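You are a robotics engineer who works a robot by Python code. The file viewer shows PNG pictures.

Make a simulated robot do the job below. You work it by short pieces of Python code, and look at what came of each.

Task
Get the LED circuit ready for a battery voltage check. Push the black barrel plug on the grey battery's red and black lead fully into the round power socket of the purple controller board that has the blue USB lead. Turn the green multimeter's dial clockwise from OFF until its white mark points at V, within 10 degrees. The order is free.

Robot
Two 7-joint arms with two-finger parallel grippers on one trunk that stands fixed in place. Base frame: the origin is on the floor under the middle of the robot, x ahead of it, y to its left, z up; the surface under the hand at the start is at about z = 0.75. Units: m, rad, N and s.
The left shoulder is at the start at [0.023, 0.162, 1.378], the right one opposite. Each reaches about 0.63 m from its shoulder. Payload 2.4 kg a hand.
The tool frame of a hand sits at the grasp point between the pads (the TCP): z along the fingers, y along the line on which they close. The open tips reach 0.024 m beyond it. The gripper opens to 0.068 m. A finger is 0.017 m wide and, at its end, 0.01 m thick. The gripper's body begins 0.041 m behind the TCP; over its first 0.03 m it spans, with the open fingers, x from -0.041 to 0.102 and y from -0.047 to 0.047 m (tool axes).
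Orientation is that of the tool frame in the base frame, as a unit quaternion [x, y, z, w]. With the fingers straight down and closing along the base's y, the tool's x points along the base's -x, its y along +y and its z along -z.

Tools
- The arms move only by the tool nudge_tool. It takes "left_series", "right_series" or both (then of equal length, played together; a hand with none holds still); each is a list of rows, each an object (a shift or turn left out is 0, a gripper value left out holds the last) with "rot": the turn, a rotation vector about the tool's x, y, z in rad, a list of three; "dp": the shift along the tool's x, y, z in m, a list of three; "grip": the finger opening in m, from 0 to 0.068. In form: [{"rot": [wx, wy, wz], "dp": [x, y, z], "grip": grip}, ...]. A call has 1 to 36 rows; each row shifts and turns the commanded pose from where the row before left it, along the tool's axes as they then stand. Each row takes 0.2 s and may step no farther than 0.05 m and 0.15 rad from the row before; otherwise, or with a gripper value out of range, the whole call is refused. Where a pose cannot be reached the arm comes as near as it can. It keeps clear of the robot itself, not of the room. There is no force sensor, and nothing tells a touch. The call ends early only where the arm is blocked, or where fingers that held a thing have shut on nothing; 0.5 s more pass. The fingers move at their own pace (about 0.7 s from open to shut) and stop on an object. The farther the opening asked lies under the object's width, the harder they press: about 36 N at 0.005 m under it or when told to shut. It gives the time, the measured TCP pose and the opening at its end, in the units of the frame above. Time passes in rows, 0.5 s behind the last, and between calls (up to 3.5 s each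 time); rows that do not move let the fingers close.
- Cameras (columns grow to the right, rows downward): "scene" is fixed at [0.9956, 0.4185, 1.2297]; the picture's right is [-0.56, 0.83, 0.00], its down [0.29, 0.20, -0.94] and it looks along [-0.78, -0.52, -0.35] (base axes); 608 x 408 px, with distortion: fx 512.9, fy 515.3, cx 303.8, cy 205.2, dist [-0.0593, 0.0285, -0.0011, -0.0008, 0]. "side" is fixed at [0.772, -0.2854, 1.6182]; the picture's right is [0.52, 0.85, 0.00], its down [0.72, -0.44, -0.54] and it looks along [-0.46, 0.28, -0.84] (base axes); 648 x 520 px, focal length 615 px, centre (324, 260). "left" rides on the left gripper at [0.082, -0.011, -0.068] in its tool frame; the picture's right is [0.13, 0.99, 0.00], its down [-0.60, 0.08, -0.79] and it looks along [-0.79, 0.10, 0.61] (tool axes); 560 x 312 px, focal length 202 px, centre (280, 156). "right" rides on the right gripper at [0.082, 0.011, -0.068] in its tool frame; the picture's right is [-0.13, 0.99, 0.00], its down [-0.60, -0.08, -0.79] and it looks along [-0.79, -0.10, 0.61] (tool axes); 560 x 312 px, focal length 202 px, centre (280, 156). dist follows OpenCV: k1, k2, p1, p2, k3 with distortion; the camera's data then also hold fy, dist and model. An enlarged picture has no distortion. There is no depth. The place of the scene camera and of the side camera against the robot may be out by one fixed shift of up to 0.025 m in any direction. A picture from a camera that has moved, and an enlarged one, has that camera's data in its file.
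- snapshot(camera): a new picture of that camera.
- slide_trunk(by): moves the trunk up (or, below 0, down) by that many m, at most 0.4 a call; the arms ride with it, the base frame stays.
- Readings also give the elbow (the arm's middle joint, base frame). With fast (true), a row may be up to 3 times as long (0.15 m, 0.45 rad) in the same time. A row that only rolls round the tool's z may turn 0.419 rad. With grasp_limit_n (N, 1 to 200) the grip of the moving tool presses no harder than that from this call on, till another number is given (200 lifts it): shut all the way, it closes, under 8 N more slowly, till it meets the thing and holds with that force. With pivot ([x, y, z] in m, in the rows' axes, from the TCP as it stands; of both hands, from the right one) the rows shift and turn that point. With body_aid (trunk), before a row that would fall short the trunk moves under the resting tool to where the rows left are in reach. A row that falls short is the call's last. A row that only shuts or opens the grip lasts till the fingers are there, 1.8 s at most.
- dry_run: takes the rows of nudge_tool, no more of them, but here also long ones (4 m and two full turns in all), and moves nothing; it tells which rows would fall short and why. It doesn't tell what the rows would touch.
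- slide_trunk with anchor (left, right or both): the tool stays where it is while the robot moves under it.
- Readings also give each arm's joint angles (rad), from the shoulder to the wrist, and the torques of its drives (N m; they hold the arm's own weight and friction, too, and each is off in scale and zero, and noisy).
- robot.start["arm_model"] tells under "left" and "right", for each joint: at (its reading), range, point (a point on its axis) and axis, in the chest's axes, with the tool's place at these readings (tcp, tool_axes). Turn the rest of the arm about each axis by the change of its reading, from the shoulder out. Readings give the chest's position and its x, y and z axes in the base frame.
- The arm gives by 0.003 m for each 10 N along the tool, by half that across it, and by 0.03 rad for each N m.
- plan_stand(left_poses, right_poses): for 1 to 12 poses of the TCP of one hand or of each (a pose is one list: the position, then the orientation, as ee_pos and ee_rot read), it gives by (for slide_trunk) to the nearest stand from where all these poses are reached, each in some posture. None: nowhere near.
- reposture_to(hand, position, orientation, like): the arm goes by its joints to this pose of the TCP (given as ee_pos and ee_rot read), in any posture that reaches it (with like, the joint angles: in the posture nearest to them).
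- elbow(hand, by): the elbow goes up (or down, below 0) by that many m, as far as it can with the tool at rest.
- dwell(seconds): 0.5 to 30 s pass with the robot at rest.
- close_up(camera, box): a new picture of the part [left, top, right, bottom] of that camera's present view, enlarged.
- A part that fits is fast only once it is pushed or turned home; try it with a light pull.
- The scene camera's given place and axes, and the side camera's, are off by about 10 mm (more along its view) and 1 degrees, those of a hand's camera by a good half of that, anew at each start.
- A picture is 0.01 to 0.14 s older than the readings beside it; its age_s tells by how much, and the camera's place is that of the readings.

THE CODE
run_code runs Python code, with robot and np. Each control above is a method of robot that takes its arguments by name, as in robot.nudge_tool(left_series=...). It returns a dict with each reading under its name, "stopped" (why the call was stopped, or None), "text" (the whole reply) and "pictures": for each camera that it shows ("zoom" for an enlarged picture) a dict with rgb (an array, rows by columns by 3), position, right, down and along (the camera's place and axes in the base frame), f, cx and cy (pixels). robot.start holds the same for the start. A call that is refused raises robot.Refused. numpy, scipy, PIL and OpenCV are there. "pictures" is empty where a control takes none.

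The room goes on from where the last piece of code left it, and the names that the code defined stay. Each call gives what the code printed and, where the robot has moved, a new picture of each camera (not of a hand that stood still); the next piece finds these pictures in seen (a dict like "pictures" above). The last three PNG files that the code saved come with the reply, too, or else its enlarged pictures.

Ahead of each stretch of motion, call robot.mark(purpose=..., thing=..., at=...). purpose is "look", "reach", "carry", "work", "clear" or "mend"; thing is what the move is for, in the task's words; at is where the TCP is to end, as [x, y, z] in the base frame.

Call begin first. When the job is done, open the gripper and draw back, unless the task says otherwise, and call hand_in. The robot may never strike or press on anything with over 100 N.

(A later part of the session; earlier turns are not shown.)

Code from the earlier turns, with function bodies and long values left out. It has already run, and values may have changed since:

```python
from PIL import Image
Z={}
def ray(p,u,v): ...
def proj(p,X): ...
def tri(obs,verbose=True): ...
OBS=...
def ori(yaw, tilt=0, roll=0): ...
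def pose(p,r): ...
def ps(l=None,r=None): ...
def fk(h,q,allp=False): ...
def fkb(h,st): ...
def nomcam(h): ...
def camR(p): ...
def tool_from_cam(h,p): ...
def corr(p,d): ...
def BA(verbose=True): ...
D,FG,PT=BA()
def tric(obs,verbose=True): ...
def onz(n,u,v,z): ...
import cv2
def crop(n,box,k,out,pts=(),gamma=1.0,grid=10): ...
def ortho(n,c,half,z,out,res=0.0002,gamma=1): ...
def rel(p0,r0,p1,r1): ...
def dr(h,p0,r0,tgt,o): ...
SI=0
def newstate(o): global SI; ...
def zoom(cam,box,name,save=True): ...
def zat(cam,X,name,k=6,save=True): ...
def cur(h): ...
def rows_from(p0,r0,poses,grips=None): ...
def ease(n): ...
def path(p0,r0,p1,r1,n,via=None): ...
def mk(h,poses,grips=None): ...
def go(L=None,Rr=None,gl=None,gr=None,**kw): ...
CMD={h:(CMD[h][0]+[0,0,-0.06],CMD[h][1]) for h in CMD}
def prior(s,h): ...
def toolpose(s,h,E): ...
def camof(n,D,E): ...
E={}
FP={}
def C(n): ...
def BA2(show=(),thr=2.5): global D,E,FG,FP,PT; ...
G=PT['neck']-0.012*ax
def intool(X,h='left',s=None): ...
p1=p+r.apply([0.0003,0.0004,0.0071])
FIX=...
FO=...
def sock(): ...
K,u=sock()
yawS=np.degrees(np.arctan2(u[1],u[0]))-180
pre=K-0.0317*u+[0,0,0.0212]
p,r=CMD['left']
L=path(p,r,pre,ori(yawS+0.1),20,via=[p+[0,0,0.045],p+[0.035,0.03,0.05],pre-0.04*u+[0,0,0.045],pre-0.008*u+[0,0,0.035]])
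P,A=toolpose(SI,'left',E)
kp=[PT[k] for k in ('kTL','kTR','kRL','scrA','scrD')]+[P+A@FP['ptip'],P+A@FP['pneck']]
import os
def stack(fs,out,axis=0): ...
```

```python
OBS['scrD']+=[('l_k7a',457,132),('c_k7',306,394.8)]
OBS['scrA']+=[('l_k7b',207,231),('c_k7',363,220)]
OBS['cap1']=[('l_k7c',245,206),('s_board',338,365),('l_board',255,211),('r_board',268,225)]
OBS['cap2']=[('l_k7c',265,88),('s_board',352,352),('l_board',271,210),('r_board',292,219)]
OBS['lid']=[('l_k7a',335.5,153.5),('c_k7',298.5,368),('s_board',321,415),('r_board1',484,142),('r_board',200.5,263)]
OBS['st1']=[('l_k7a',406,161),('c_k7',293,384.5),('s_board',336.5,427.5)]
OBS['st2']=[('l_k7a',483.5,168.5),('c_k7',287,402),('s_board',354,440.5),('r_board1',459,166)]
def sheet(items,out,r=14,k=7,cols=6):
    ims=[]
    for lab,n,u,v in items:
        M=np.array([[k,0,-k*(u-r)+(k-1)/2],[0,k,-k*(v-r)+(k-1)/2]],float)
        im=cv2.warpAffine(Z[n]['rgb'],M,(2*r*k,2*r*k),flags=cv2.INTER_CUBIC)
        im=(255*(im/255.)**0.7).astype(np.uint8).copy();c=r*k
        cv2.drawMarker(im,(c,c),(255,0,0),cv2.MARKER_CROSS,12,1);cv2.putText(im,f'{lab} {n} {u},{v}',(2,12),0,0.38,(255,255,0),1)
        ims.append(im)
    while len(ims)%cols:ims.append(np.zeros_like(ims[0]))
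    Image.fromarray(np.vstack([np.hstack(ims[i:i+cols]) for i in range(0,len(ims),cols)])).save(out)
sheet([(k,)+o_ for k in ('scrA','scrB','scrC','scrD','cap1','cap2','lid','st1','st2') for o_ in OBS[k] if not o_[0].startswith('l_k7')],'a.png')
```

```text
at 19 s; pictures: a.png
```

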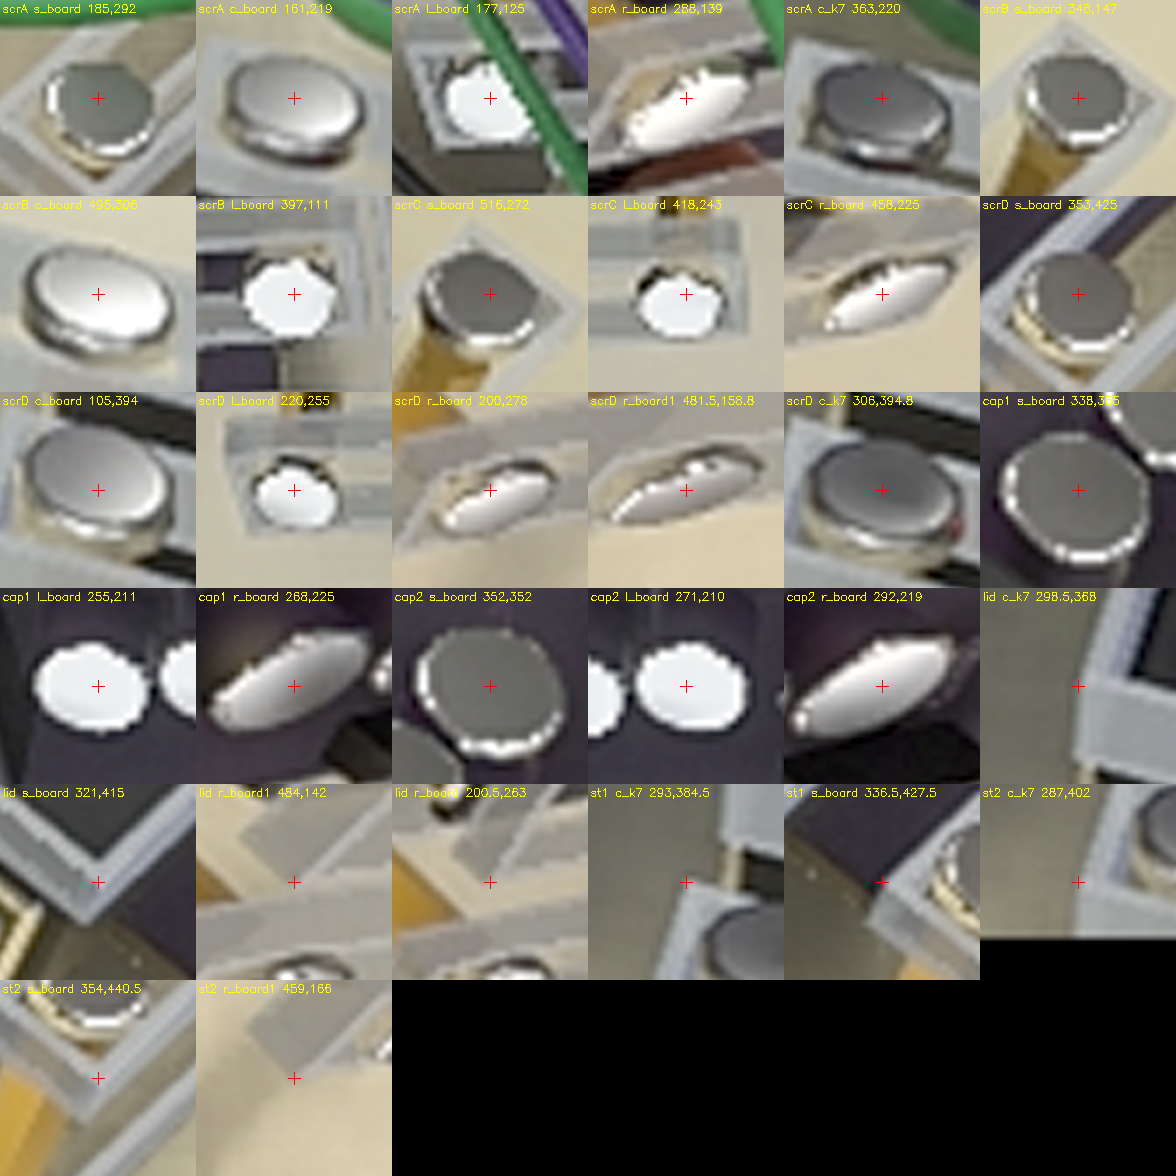

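```python
def setobs(k,n,u,v):OBS[k]=[o_ for o_ in OBS[k] if o_[0]!=n]+[(n,u,v)]
for a in [('scrA','s_board',185.2,293.3),('scrA','c_board',161,219.8),('scrA','l_board',177.2,125.8),('scrA','r_board',288.2,141),('scrA','c_k7',363,221),
('scrB','s_board',347.7,147),('scrB','c_board',495.5,305.8),('scrB','l_board',396.4,112),('scrC','s_board',515.1,272.5),('scrC','l_board',417,244.7),('scrC','r_board',458.7,225.5),
('scrD','s_board',352.8,425.6),('scrD','c_board',104.7,392.3),('scrD','l_board',220.2,256.2),('scrD','r_board',200.8,279.5),('scrD','r_board1',481.7,159),('scrD','c_k7',306.2,394.8),
('cap1','s_board',337.6,365.6),('cap1','l_board',254,211.3),('cap1','r_board',267.5,224.7),('cap2','s_board',352,352.5),('cap2','l_board',271.7,210.2),('cap2','r_board',290.7,219.1),
('lid','r_board1',483.8,142.6),('lid','s_board',321,414.6)]:setobs(*a)
FIX['ptip'][1].extend([('l_k7a',257.3,188),('c_k7',260.7,370.3)]);FIX['pneck'][1].extend([('l_k7a',237,288),('c_k7',212,357.5)])
FO=[f for f in FO if not (f[0] in('l_fg','r_fg') and f[2]==-1)]
BA2(show=('kTL','kTR','kBL','kBR','scrA','scrB','scrC','scrD','lid','st1','st2','cap1','cap2'),thr=1.5)
K,u=sock();print('K',K,'u',u)
def report():
    P,A=toolpose(SI,'left',E);w=np.array([u[1],-u[0],0])
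    for k in ('ptip','pneck'):
        d=P+A@FP[k]-K;print(k,'along,side(+x),up mm',np.round([d@u*1000,d@w*1000,d[2]*1000],2))
    print('u in tool',A.T@u,'z in tool',A.T@[0,0,1.])
report()
w=np.array([u[1],-u[0],0])
for k in ('lid','st1','st2','scrD','scrA'):d=PT[k]-K;print(k,np.round([d@u*1000,d@w*1000,d[2]*1000],2))
box=[K+a*w+b*u+[0,0,c] for a in (-0.0046,0.0046) for b in (0.0003,0.006) for c in (0.0044,-0.0044)]
crop('l_k7a',[0,0,560,312],2,'a.png',gamma=0.6,grid=20,pts=box+[K-u*t for t in np.arange(0,0.022,0.002)]+[K+[0,0,0.0044]])
crop('c_k7',[190,310,370,410],6,'b.png',gamma=0.6,pts=box+[K-u*t for t in np.arange(0,0.022,0.002)])
```

```text
side [ 0.0096 -0.003   0.011   0.0025  0.0072  0.001   0.0004]
scene [ 0.0041  0.0029  0.006  -0.0043 -0.003  -0.0023 -0.0009]
left [-0.0035 -0.002   0.0013 -0.0043  0.0009  0.0057  0.0006]
right [-0.0024 -0.005   0.0054  0.0024 -0.0032 -0.0089  0.0007]
fg [-0.0003  0.0007 -0.0001] cost 38.2279470827432
(0, 'left') [0.2651 0.3089 1.0356] [-0.0001  0.0002 -0.0005  0.0003  0.0006 -0.0002]
(0, 'right') [ 0.248 -0.211  1.08 ] [-0.0004 -0.0007 -0.0004 -0.0007  0.0007  0.    ]
(1, 'left') [0.2648 0.3086 0.9075] [ 0.0005 -0.0003  0.0009 -0.0006 -0.0004  0.0002]
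(1, 'right') [ 0.2495 -0.2109  0.9503] [ 0.0007 -0.0003  0.0003  0.0002 -0.0007  0.0002]
(2, 'left') [0.4059 0.1007 0.8789] [ 0.0009  0.0004 -0.0001  0.0001 -0.0002  0.    ]
(2, 'right') [ 0.4018 -0.3013  0.91  ] [-0.0006  0.0002 -0.0001  0.0001  0.0001 -0.0001]
(4, 'left') [0.4045 0.1008 0.8205] [ 0.0001 -0.0002  0.0007 -0.0001 -0.0002  0.0001]
(5, 'left') [0.4233 0.0722 0.7828] [-0.0007  0.0002  0.0001  0.0001  0.0001  0.0004]
(6, 'left') [0.4244 0.0726 0.775 ] [-0.0006  0.     -0.0003  0.      0.      0.    ]
(7, 'left') [0.5006 0.2036 0.7801] [ 0.0002  0.0003 -0.0006 -0.0001 -0.0002 -0.0005]
kTL [0.4903 0.233  0.7627]
kTR [0.4968 0.2344 0.7626]
kBL [0.4904 0.233  0.7561]
kBR [0.4968 0.2345 0.7559]
scrA [0.4483 0.2278 0.7682]
scrB [0.4337 0.2998 0.7683]
scrC [0.4915 0.3117 0.7681]
scrD [0.506  0.2395 0.7681]
lid [0.4987 0.2347 0.7674]
st1 [0.5039 0.2357 0.7674]
st2 [0.5097 0.237  0.7675]
cap1 [0.4872 0.2518 0.7628]
cap2 [0.4859 0.2582 0.7628]
tool ptip [0.0221 0.0001 0.0199]
tool pneck [0.0114 0.0002 0.0201]
('tip', 'r_plug', array([-1.6034,  0.1489]))
('tip', 'r_plug1', array([-1.4847,  0.7519]))
('tail', 's_plug', array([-1.3502,  0.7746]))
('tail', 'r_plug1', array([ 2.7261, -0.3334]))
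('tail', 's_lg5', array([-1.5269,  0.7696]))
('led', 's_board', array([ 0.1232, -1.9263]))
('led', 'r_board', array([-1.4307,  0.5009]))
('left(1, 1)', 's_lg', array([-0.4755,  1.6088]))
('left(1, 1)', 'l_fg', array([-0.148 , -1.5281]))
('left(-1, 1)', 'l_plug4b', array([0.1522, 1.7705]))
('left(-1, 1)', 'l_plug5', array([-0.351 ,  1.6339]))
('left(-1, 1)', 's_lg5', array([ 0.8018, -2.1159]))
K [0.4936 0.2337 0.7593] u [-0.1982  0.9802  0.    ]
ptip along,side(+x),up mm [-8.7   1.14  0.93]
pneck along,side(+x),up mm [-19.43   1.16   0.7 ]
u in tool [ 1.     -0.0049  0.0029] z in tool [ 0.0029 -0.0018 -1.    ]
lid [-0.07  5.17  8.11]
st1 [-0.1  10.52  8.07]
st2 [-0.   16.41  8.16]
scrD [ 3.18 13.31  8.81]
scrA [  3.14 -45.55   8.86]
at 19 s; pictures: a.png, b.png
```

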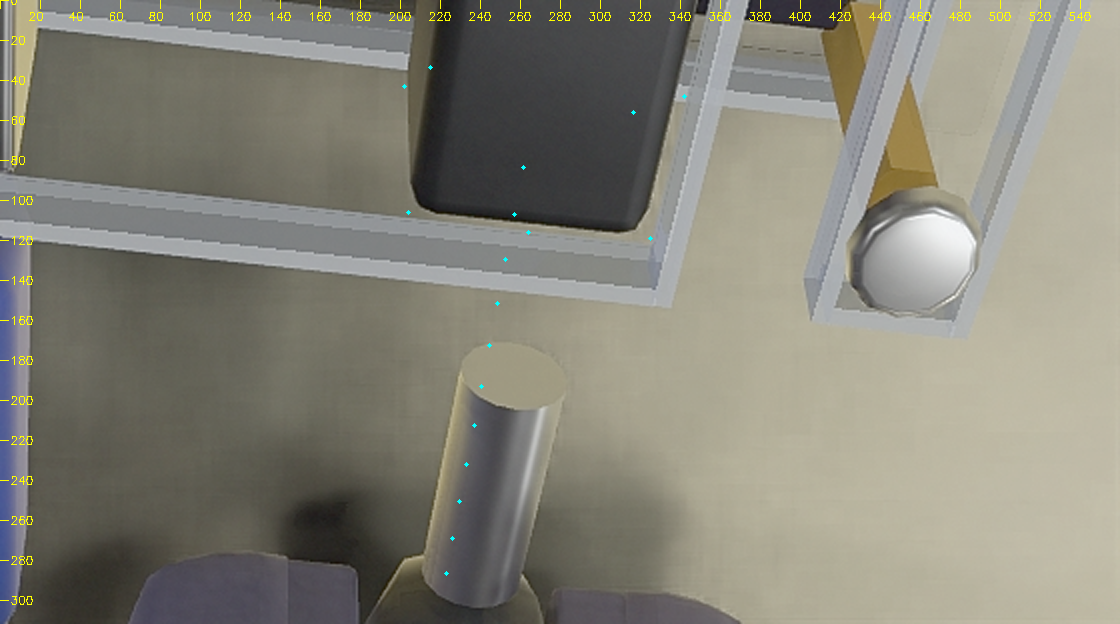

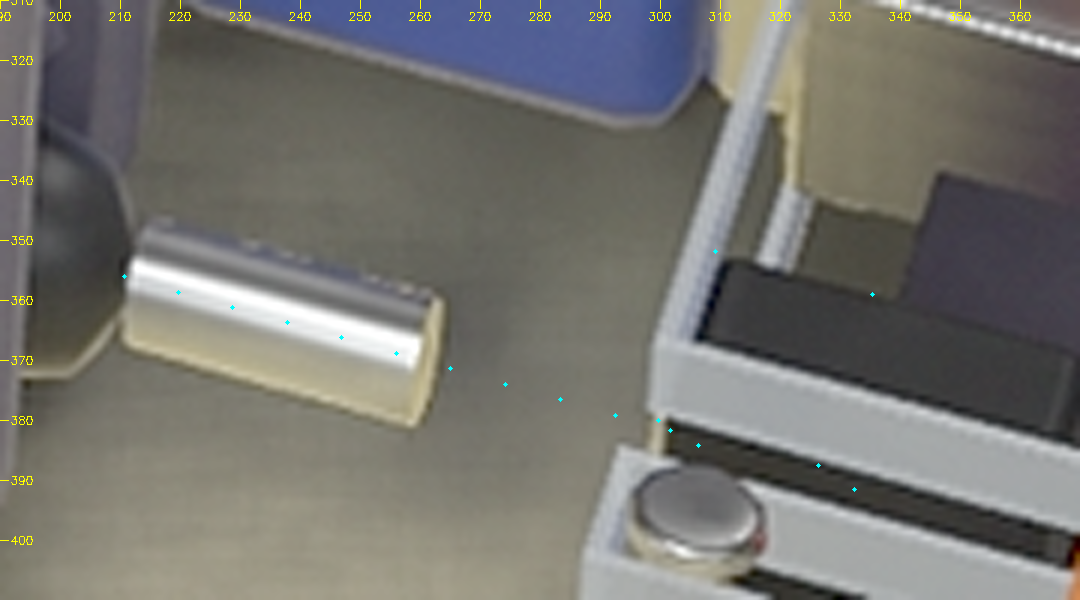

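```python
p,r=CMD['left'];p1=p+0.0068*u-0.00112*w+[0,0,-0.0009]
robot.mark(purpose='carry',thing='black barrel plug',at=[float(x) for x in p1])
o=go(L=path(p,r,p1,r,4))
def looksock():
    s=SI
    zoom('left',[250,62,343,114],f'l_k{s}a',save=False);zoom('left',[150,42,243,94],f'l_k{s}b',save=False);zoom('left',[255,14,348,66],f'l_k{s}c',save=False)
    zoom('scene',[350,340,451,408],f'c_k{s}',save=False)
    crop(f'l_k{s}a',[0,0,560,312],2,'a.png',gamma=0.6,grid=20)
    crop(f'c_k{s}',[190,310,370,410],6,'b.png',gamma=0.6,pts=[K-u*t for t in np.arange(0,0.022,0.002)]+[PT['scrD'],PT['lid'],PT['st1']])
    crop(f'l_k{s}b',[0,0,560,312],2,'t1.png',gamma=0.6,grid=20);crop(f'l_k{s}c',[0,0,560,312],2,'t2.png',gamma=0.6,grid=20)
    stack(['t1.png','t2.png'],'c.png')
looksock()
```

```text
8 left cam-derived [0.4971 0.2093 0.7779] ypr [-78.84   0.11  -0.16] read [0.4976, 0.2109, 0.7767] fk [0.4937 0.2099 0.7794] grip 0.0079 q [1.429, 0.503, -1.114, 0.897, 1.168, -1.627, -1.056] tq [10.06, 0.13, 2.25, 1.31, -0.04, 0.11, -0.08]
8 right cam-derived [ 0.4017 -0.3012  0.8505] ypr [13.26 -9.91 -0.1 ] read [0.4024, -0.3021, 0.8504] fk [ 0.3977 -0.302   0.8522] grip 0.0519 q [0.932, 0.99, -0.361, 1.726, 1.157, -1.904, 0.133] tq [6.28, 4.31, 3.66, 1.41, 0.01, 0.15, 0.0]
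stopped None chest [0.0472, -0.0007, 1.0044] [0.9842, 0.0001, -0.1769]
cmd {'left': array([0.4973, 0.2091, 0.7794]), 'right': array([ 0.4 , -0.3 ,  0.85])}
at 21 s; pictures: scene, left, side, a.png, b.png, c.png
```

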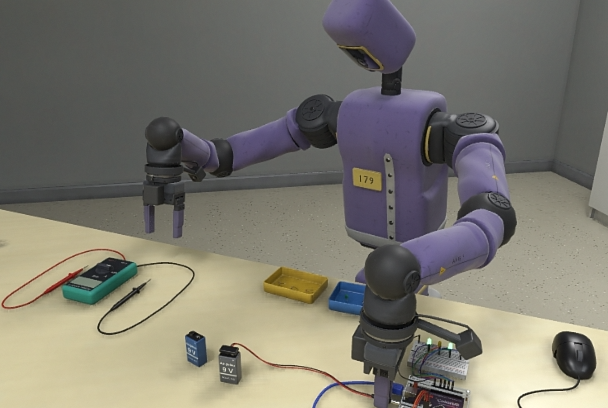

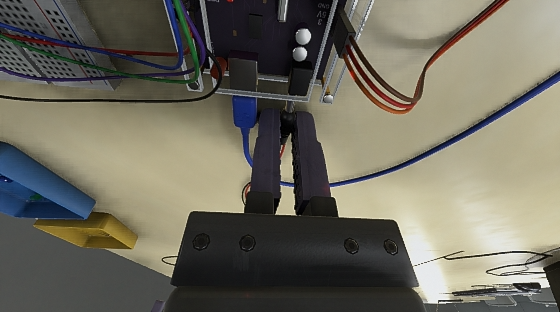

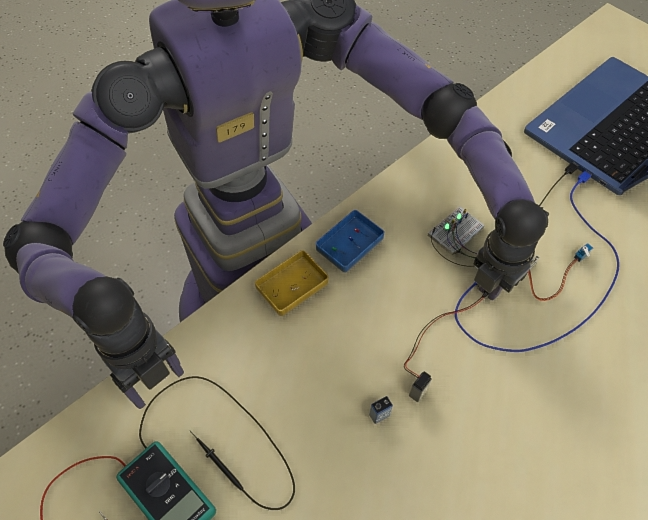

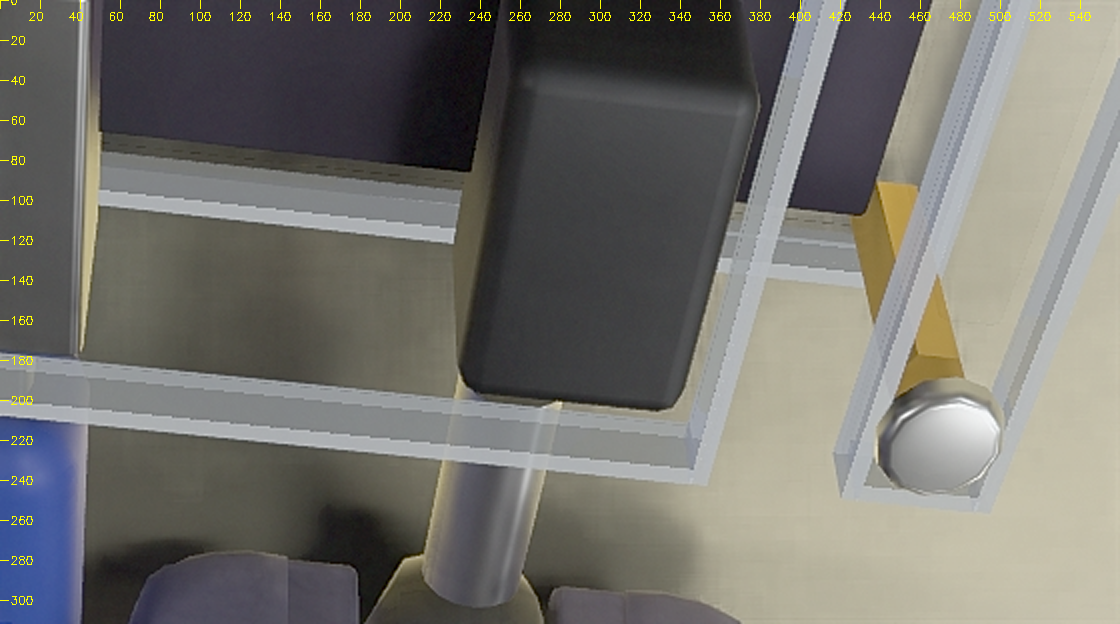

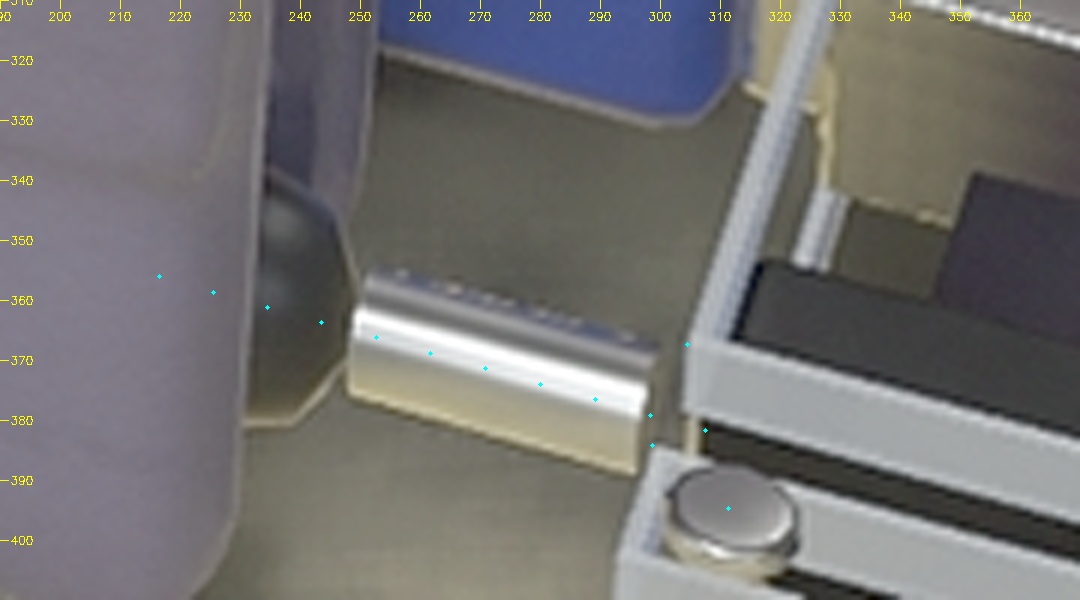

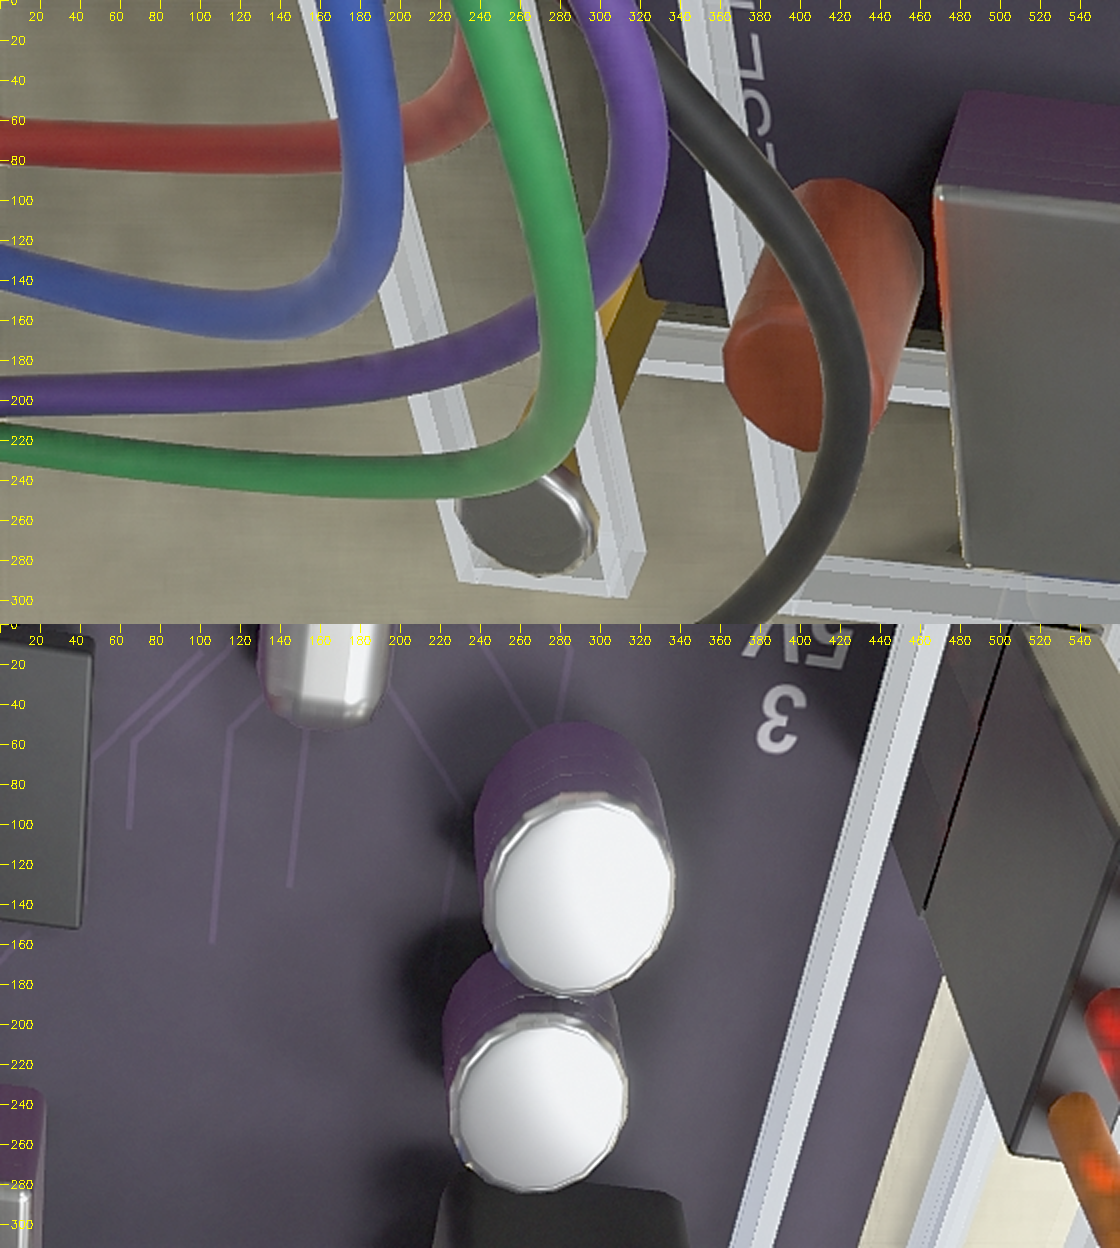

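```python
for k,n,a,b in [('scrD','l_k8a',469,223),('lid','l_k8a',353.8,242.7),('st1','l_k8a',420.5,249),('st2','l_k8a',495.3,256.7),('scrA','l_k8b',262.5,261.5),('cap1','l_k8c',269.5,241.5),('cap2','l_k8c',289.5,138),('scrD','c_k8',311.9,394.8),('st1','c_k8',298.7,384.4)]:setobs(k,n,a,b)
FIX['ptip'][1].append(('c_k8',298.2,378.3));FIX['pneck'][1].extend([('c_k8',249.5,365.5),('l_k8a',237,288)])
BA2(show=('kTL',),thr=1.5);K,u=sock();w=np.array([u[1],-u[0],0]);report()
box=[K+a*w+b*u+[0,0,c] for a in (-0.0044,0.0044) for b in (0.0003,0.006) for c in (0.0042,-0.0042)]
crop('l_k8a',[0,0,560,312],2,'a.png',gamma=0.6,grid=20,pts=box+[K-u*t for t in np.arange(0,0.016,0.002)]+[K+[0,0,0.0042]])
```

```text
side [ 0.0098 -0.0027  0.0107  0.0027  0.007   0.0012  0.0004]
scene [ 0.0041  0.0034  0.0052 -0.0038 -0.003  -0.0024 -0.0005]
left [-0.0036 -0.0019  0.0012 -0.0035  0.0013  0.0056  0.0005]
right [-0.0024 -0.005   0.0054  0.0027 -0.0034 -0.0091  0.0005]
fg [-0.0003  0.0008 -0.0001] cost 40.89497063415733
(0, 'left') [0.2652 0.3091 1.0356] [ 0.0001  0.0004 -0.0005  0.0002  0.0005 -0.0002]
(0, 'right') [ 0.248  -0.211   1.0801] [-0.0003 -0.0007 -0.0003 -0.0006  0.0007  0.    ]
(1, 'left') [0.2649 0.3087 0.9075] [ 0.0006 -0.0002  0.0008 -0.0005 -0.0005  0.0003]
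(1, 'right') [ 0.2496 -0.211   0.9503] [ 0.0008 -0.0003  0.0003  0.0002 -0.0007  0.0002]
(2, 'left') [0.4059 0.1008 0.8789] [ 0.0009  0.0004 -0.0001  0.0001 -0.0002  0.    ]
(2, 'right') [ 0.4018 -0.3013  0.9099] [-0.0006  0.0001 -0.0001  0.0001  0.0001 -0.0001]
(4, 'left') [0.4045 0.1008 0.8203] [ 0.0001 -0.0002  0.0006 -0.0001 -0.0002  0.0001]
(5, 'left') [0.4234 0.0723 0.7827] [-0.0007  0.0003 -0.0001  0.0001  0.0001  0.0004]
(6, 'left') [0.4244 0.0727 0.7748] [-0.0006  0.0001 -0.0004  0.      0.      0.    ]
(7, 'left') [0.5007 0.2038 0.7798] [ 0.0003  0.0005 -0.0009 -0.0003 -0.0002 -0.0004]
(8, 'left') [0.4968 0.2095 0.778 ] [-0.0005 -0.0006  0.0007  0.0003  0.     -0.0001]
kTL [0.4904 0.2332 0.7624]
tool ptip [0.0221 0.0001 0.02  ]
tool pneck [0.0114 0.0002 0.0201]
('tip', 'r_plug', array([-1.6017,  0.1877]))
('tip', 'r_plug1', array([-1.4889,  0.7701]))
('tail', 's_plug', array([-1.3662,  0.7776]))
('tail', 'r_plug1', array([ 2.7169, -0.3247]))
('tail', 's_lg5', array([-1.5434,  0.7728]))
('led', 's_board', array([ 0.1156, -1.9126]))
('led', 'r_board', array([-1.4285,  0.4846]))
('left(1, 1)', 's_lg', array([-0.4581,  1.6326]))
('left(1, 1)', 'l_fg', array([-0.2538, -1.5155]))
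('right(1, 1)', 'r_fg', array([1.3817, 0.6559]))
('left(-1, 1)', 'l_plug4b', array([0.1585, 1.7297]))
('left(-1, 1)', 'l_plug5', array([-0.3196,  1.5903]))
('left(-1, 1)', 's_lg5', array([ 0.8312, -2.1331]))
ptip along,side(+x),up mm [-2.4  -1.55 -0.97]
pneck along,side(+x),up mm [-13.12  -1.53  -1.18]
u in tool [ 1.     -0.0048  0.0023] z in tool [ 0.0023 -0.0028 -1.    ]
at 21 s; pictures: a.png
```

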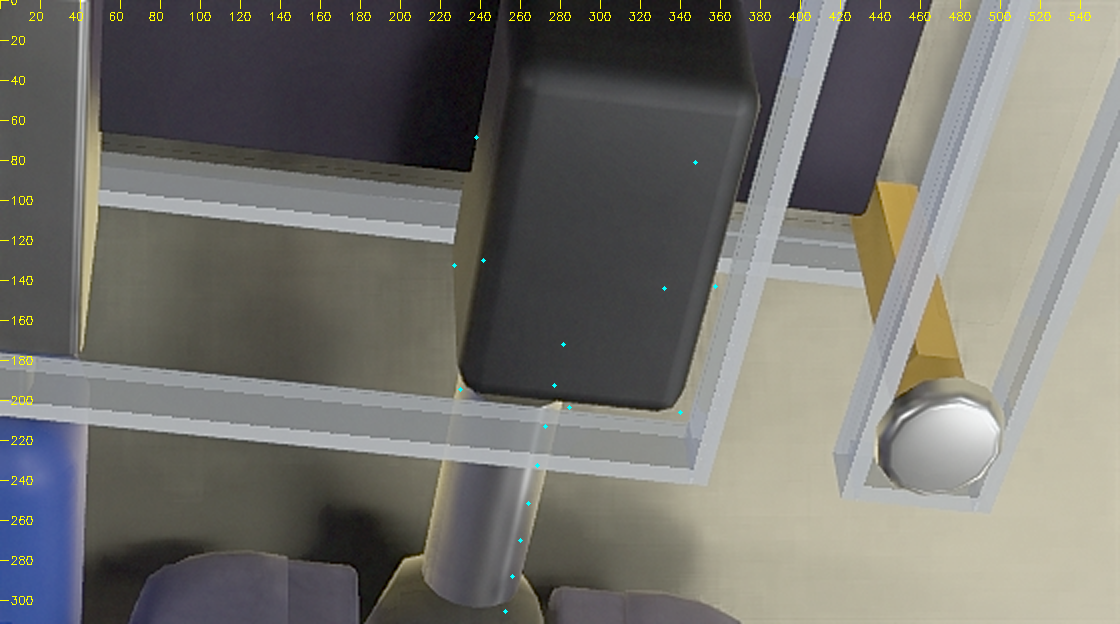

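```python
p,r=CMD['left'];p1=p+0.0010*u+0.00105*w+[0,0,0.0007]
robot.mark(purpose='carry',thing='black barrel plug',at=[float(x) for x in p1])
o=go(L=path(p,r,p1,r,3))
looksock()
```

```text
9 left cam-derived [0.4981 0.2105 0.78  ] ypr [-78.97   0.19  -0.2 ] read [0.4992, 0.2091, 0.7795] fk [0.4943 0.2099 0.7814] grip 0.0079 q [1.433, 0.503, -1.112, 0.897, 1.168, -1.63, -1.056] tq [9.5, 0.62, 2.4, 1.2, 0.05, 0.0, -0.06]
9 right cam-derived [ 0.4016 -0.3011  0.8505] ypr [13.26 -9.92 -0.1 ] read [0.4023, -0.302, 0.8504] fk [ 0.3977 -0.302   0.8522] grip 0.0519 q [0.932, 0.99, -0.361, 1.726, 1.157, -1.904, 0.133] tq [5.87, 4.39, 3.87, 1.36, 0.0, 0.06, -0.01]
stopped None chest [0.0472, -0.0007, 1.0044] [0.9842, 0.0001, -0.1769]
cmd {'left': array([0.4982, 0.2103, 0.7801]), 'right': array([ 0.4 , -0.3 ,  0.85])}
at 21 s; pictures: scene, side, a.png, b.png, c.png
```

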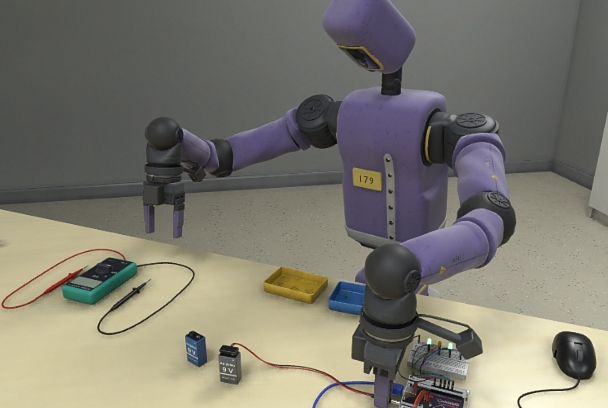

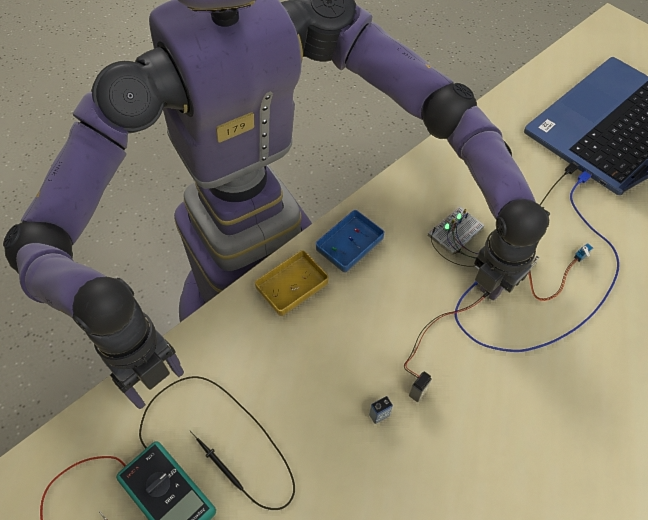

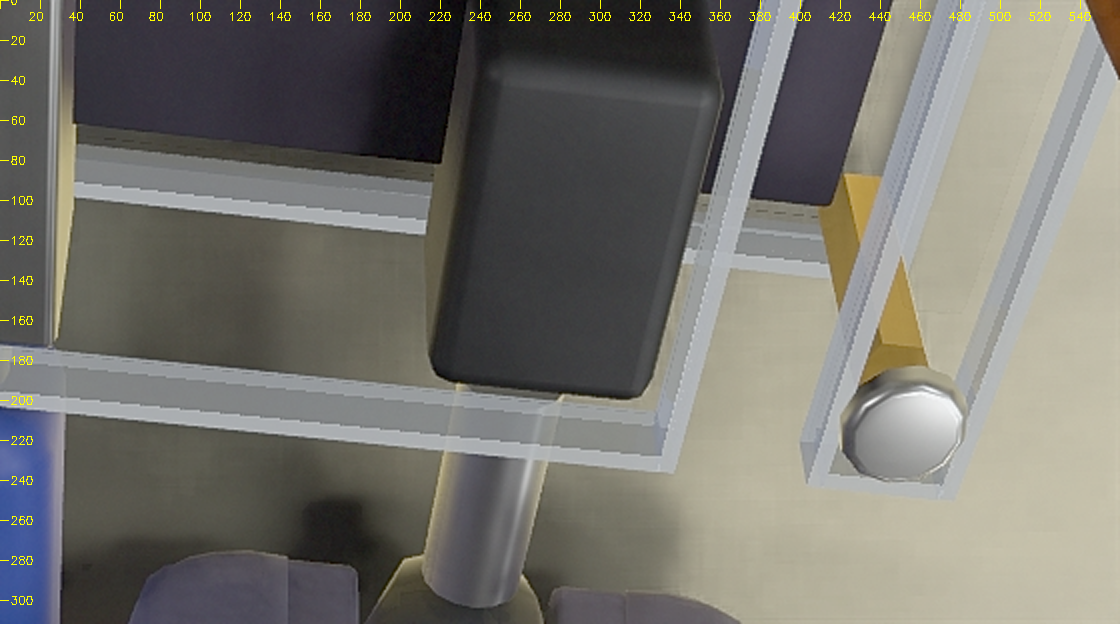

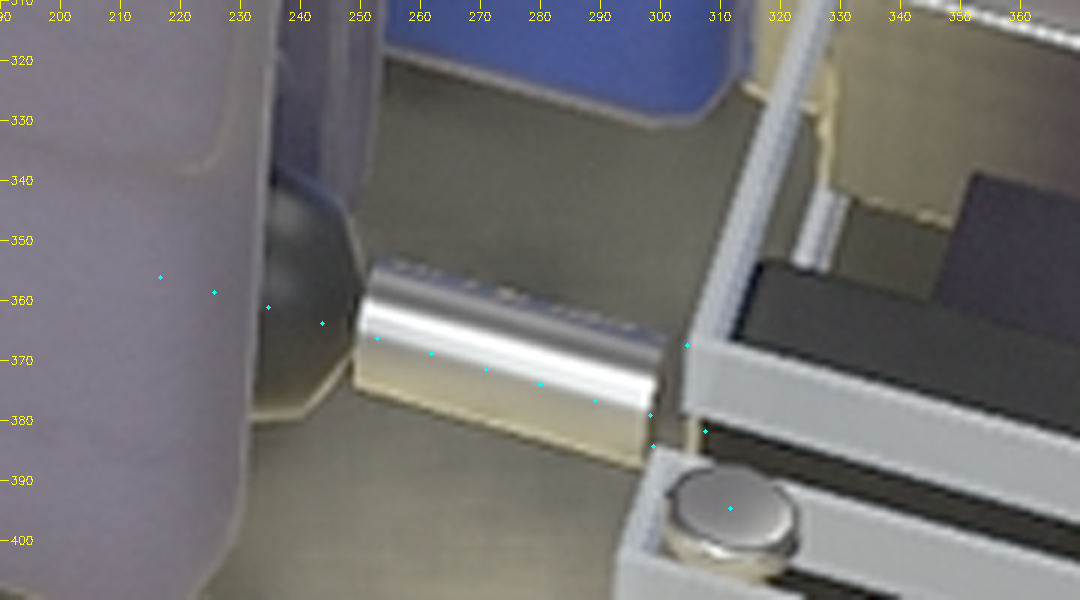

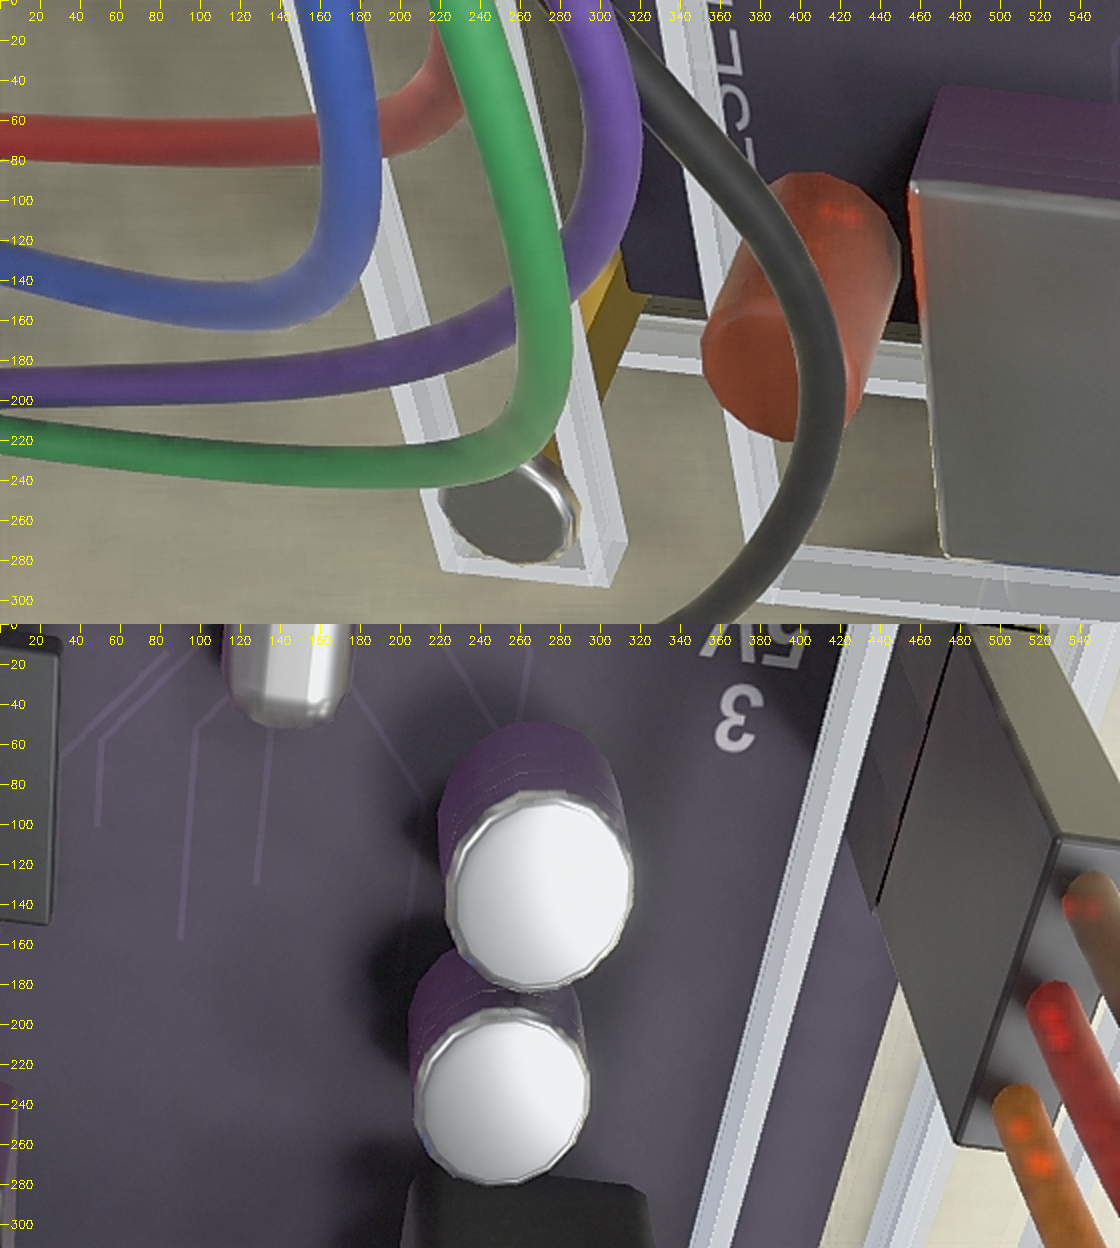

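```python
for k,n,a,b in [('scrD','l_k9a',451.3,216.8),('lid','l_k9a',337.8,236.5),('st1','l_k9a',403.5,242.7),('st2','l_k9a',477.8,250.5),('scrA','l_k9b',253.5,255.7),('cap1','l_k9c',251.3,238),('cap2','l_k9c',270,136)]:setobs(k,n,a,b)
FIX['ptip'][1].append(('c_k9',299.6,377));FIX['pneck'][1].extend([('c_k9',250.8,364.1),('l_k9a',237,288)])
import io,contextlib
def quietBA():
    with contextlib.redirect_stdout(io.StringIO()):BA2()
quietBA();K,u=sock();w=np.array([u[1],-u[0],0]);report();print(toolpose(SI,'left',E)[0]-CMD['left'][0])
```

```text
ptip along,side(+x),up mm [-1.89 -0.51  0.29]
pneck along,side(+x),up mm [-12.6   -0.51   0.08]
u in tool [ 1.     -0.006   0.0034] z in tool [ 0.0034 -0.0038 -1.    ]
[-0.0003 -0.0002 -0.0008]
at 21 s; pictures: none, as the robot has not moved
```

```python
p,r=CMD['left'];p1=p+0.0055*u+0.00035*w+[0,0,-0.00015]
robot.mark(purpose='work',thing='black barrel plug into the round power socket',at=[float(x) for x in p+0.0135*u])
o=go(L=path(p,r,p1,r,5,via=[p+0.001*u+0.00035*w+[0,0,-0.00015]]))
looksock()
```

```text
10 left cam-derived [0.4975 0.216  0.78  ] ypr [-78.91   0.23  -0.22] read [0.4986, 0.2165, 0.7797] fk [0.4943 0.2157 0.7816] grip 0.0079 q [1.433, 0.513, -1.108, 0.89, 1.169, -1.628, -1.073] tq [9.35, 0.64, 2.27, 1.11, -0.02, 0.12, -0.07]
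10 right cam-derived [ 0.4016 -0.3011  0.8505] ypr [13.26 -9.92 -0.1 ] read [0.4023, -0.302, 0.8504] fk [ 0.3977 -0.3019  0.8522] grip 0.0519 q [0.932, 0.99, -0.361, 1.726, 1.157, -1.904, 0.133] tq [6.18, 4.5, 3.9, 1.48, 0.01, 0.12, 0.0]
stopped None chest [0.0472, -0.0006, 1.0044] [0.9842, 0.0001, -0.1769]
cmd {'left': array([0.4974, 0.2158, 0.78  ]), 'right': array([ 0.4 , -0.3 ,  0.85])}
at 23 s; pictures: scene, left, side, a.png, b.png, c.png
```

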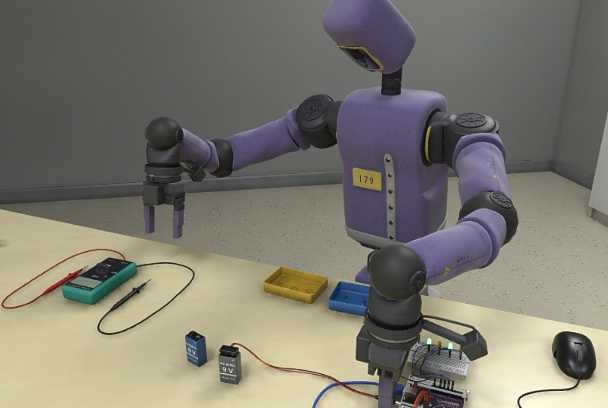

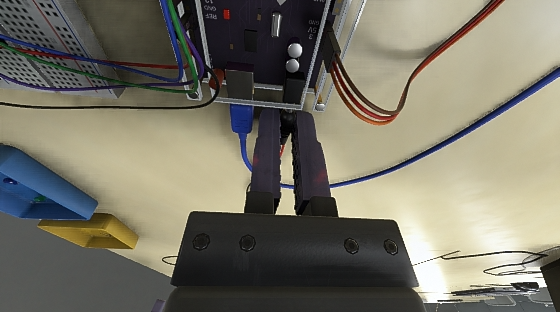

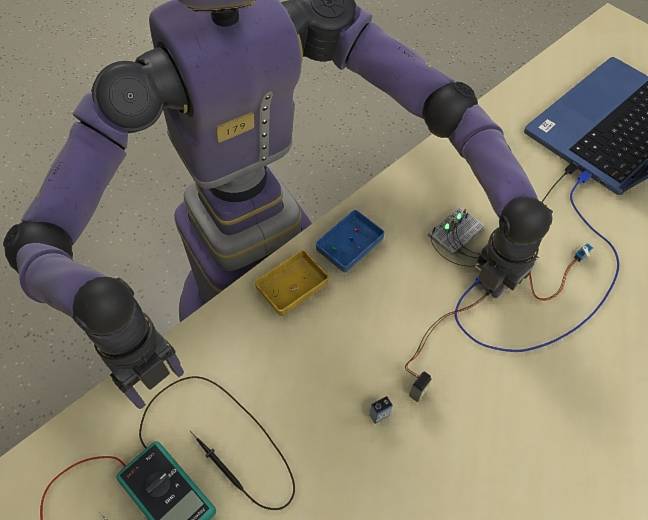

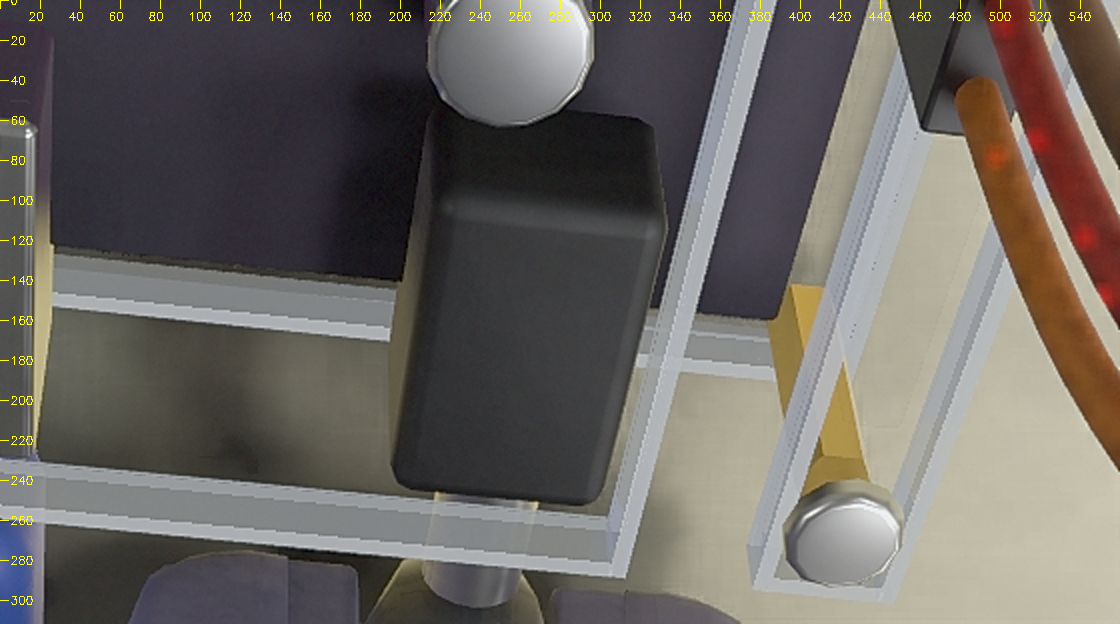

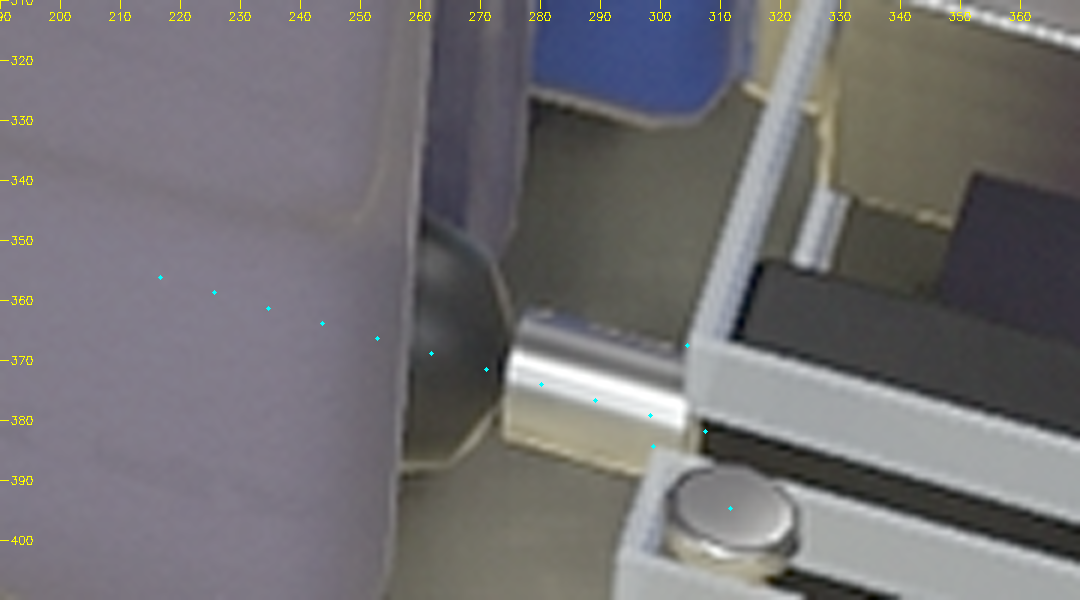

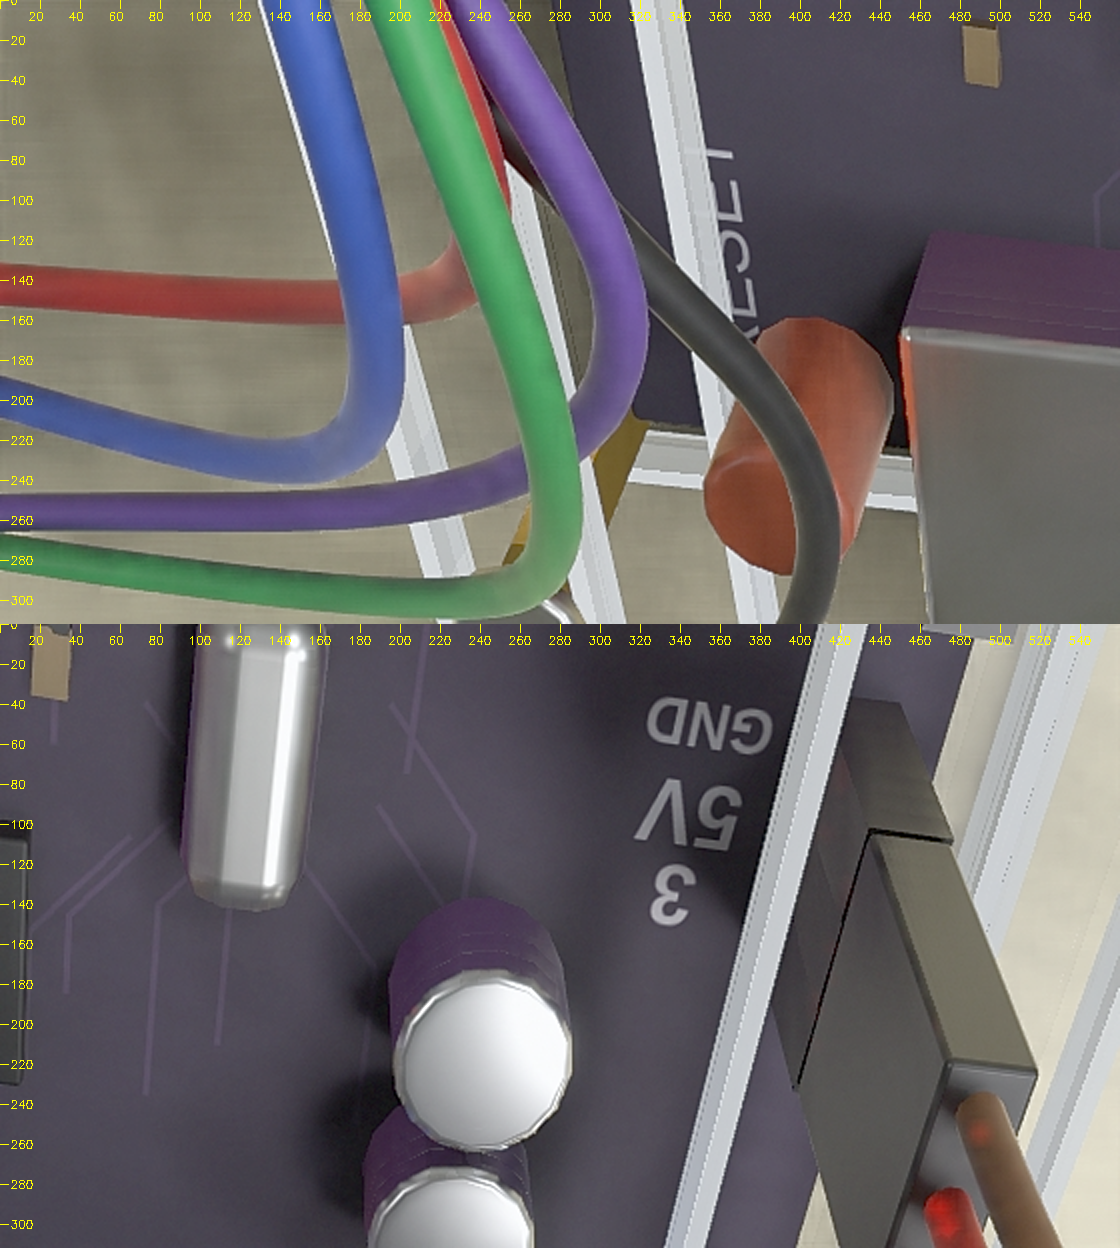

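```python
p,r=CMD['left'];p1=p+0.0083*u
robot.mark(purpose='work',thing='black barrel plug into the round power socket',at=[float(x) for x in p1])
o=go(L=path(p,r,p1,r,6))
def looksock2():
    s=SI
    zoom('left',[245,80,338,132],f'l_k{s}a',save=False)
    zoom('scene',[350,340,451,408],f'c_k{s}',save=False)
    crop(f'l_k{s}a',[0,0,560,312],2,'a.png',gamma=0.6,grid=20)
    crop(f'c_k{s}',[190,310,370,410],6,'b.png',gamma=0.6,pts=[K-u*t for t in np.arange(0,0.022,0.002)]+[PT['scrD'],PT['lid'],PT['st1']])
looksock2()
```

```text
11 left cam-derived [0.4964 0.2238 0.7796] ypr [-78.84   0.08  -0.17] read [0.4963, 0.2239, 0.7793] fk [0.4923 0.2234 0.7816] grip 0.0079 q [1.429, 0.534, -1.105, 0.899, 1.171, -1.63, -1.087] tq [9.86, 0.87, 2.39, 1.02, 0.0, -0.04, -0.08]
11 right cam-derived [ 0.4016 -0.3011  0.8505] ypr [13.27 -9.92 -0.1 ] read [0.4024, -0.302, 0.8504] fk [ 0.3977 -0.3019  0.8522] grip 0.0519 q [0.932, 0.99, -0.361, 1.726, 1.157, -1.904, 0.133] tq [5.97, 4.48, 3.94, 1.48, -0.02, 0.11, -0.01]
stopped None chest [0.0472, -0.0006, 1.0044] [0.9842, 0.0001, -0.1769]
cmd {'left': array([0.4958, 0.2239, 0.78  ]), 'right': array([ 0.4 , -0.3 ,  0.85])}
at 24 s; pictures: scene, left, side, a.png, b.png
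```

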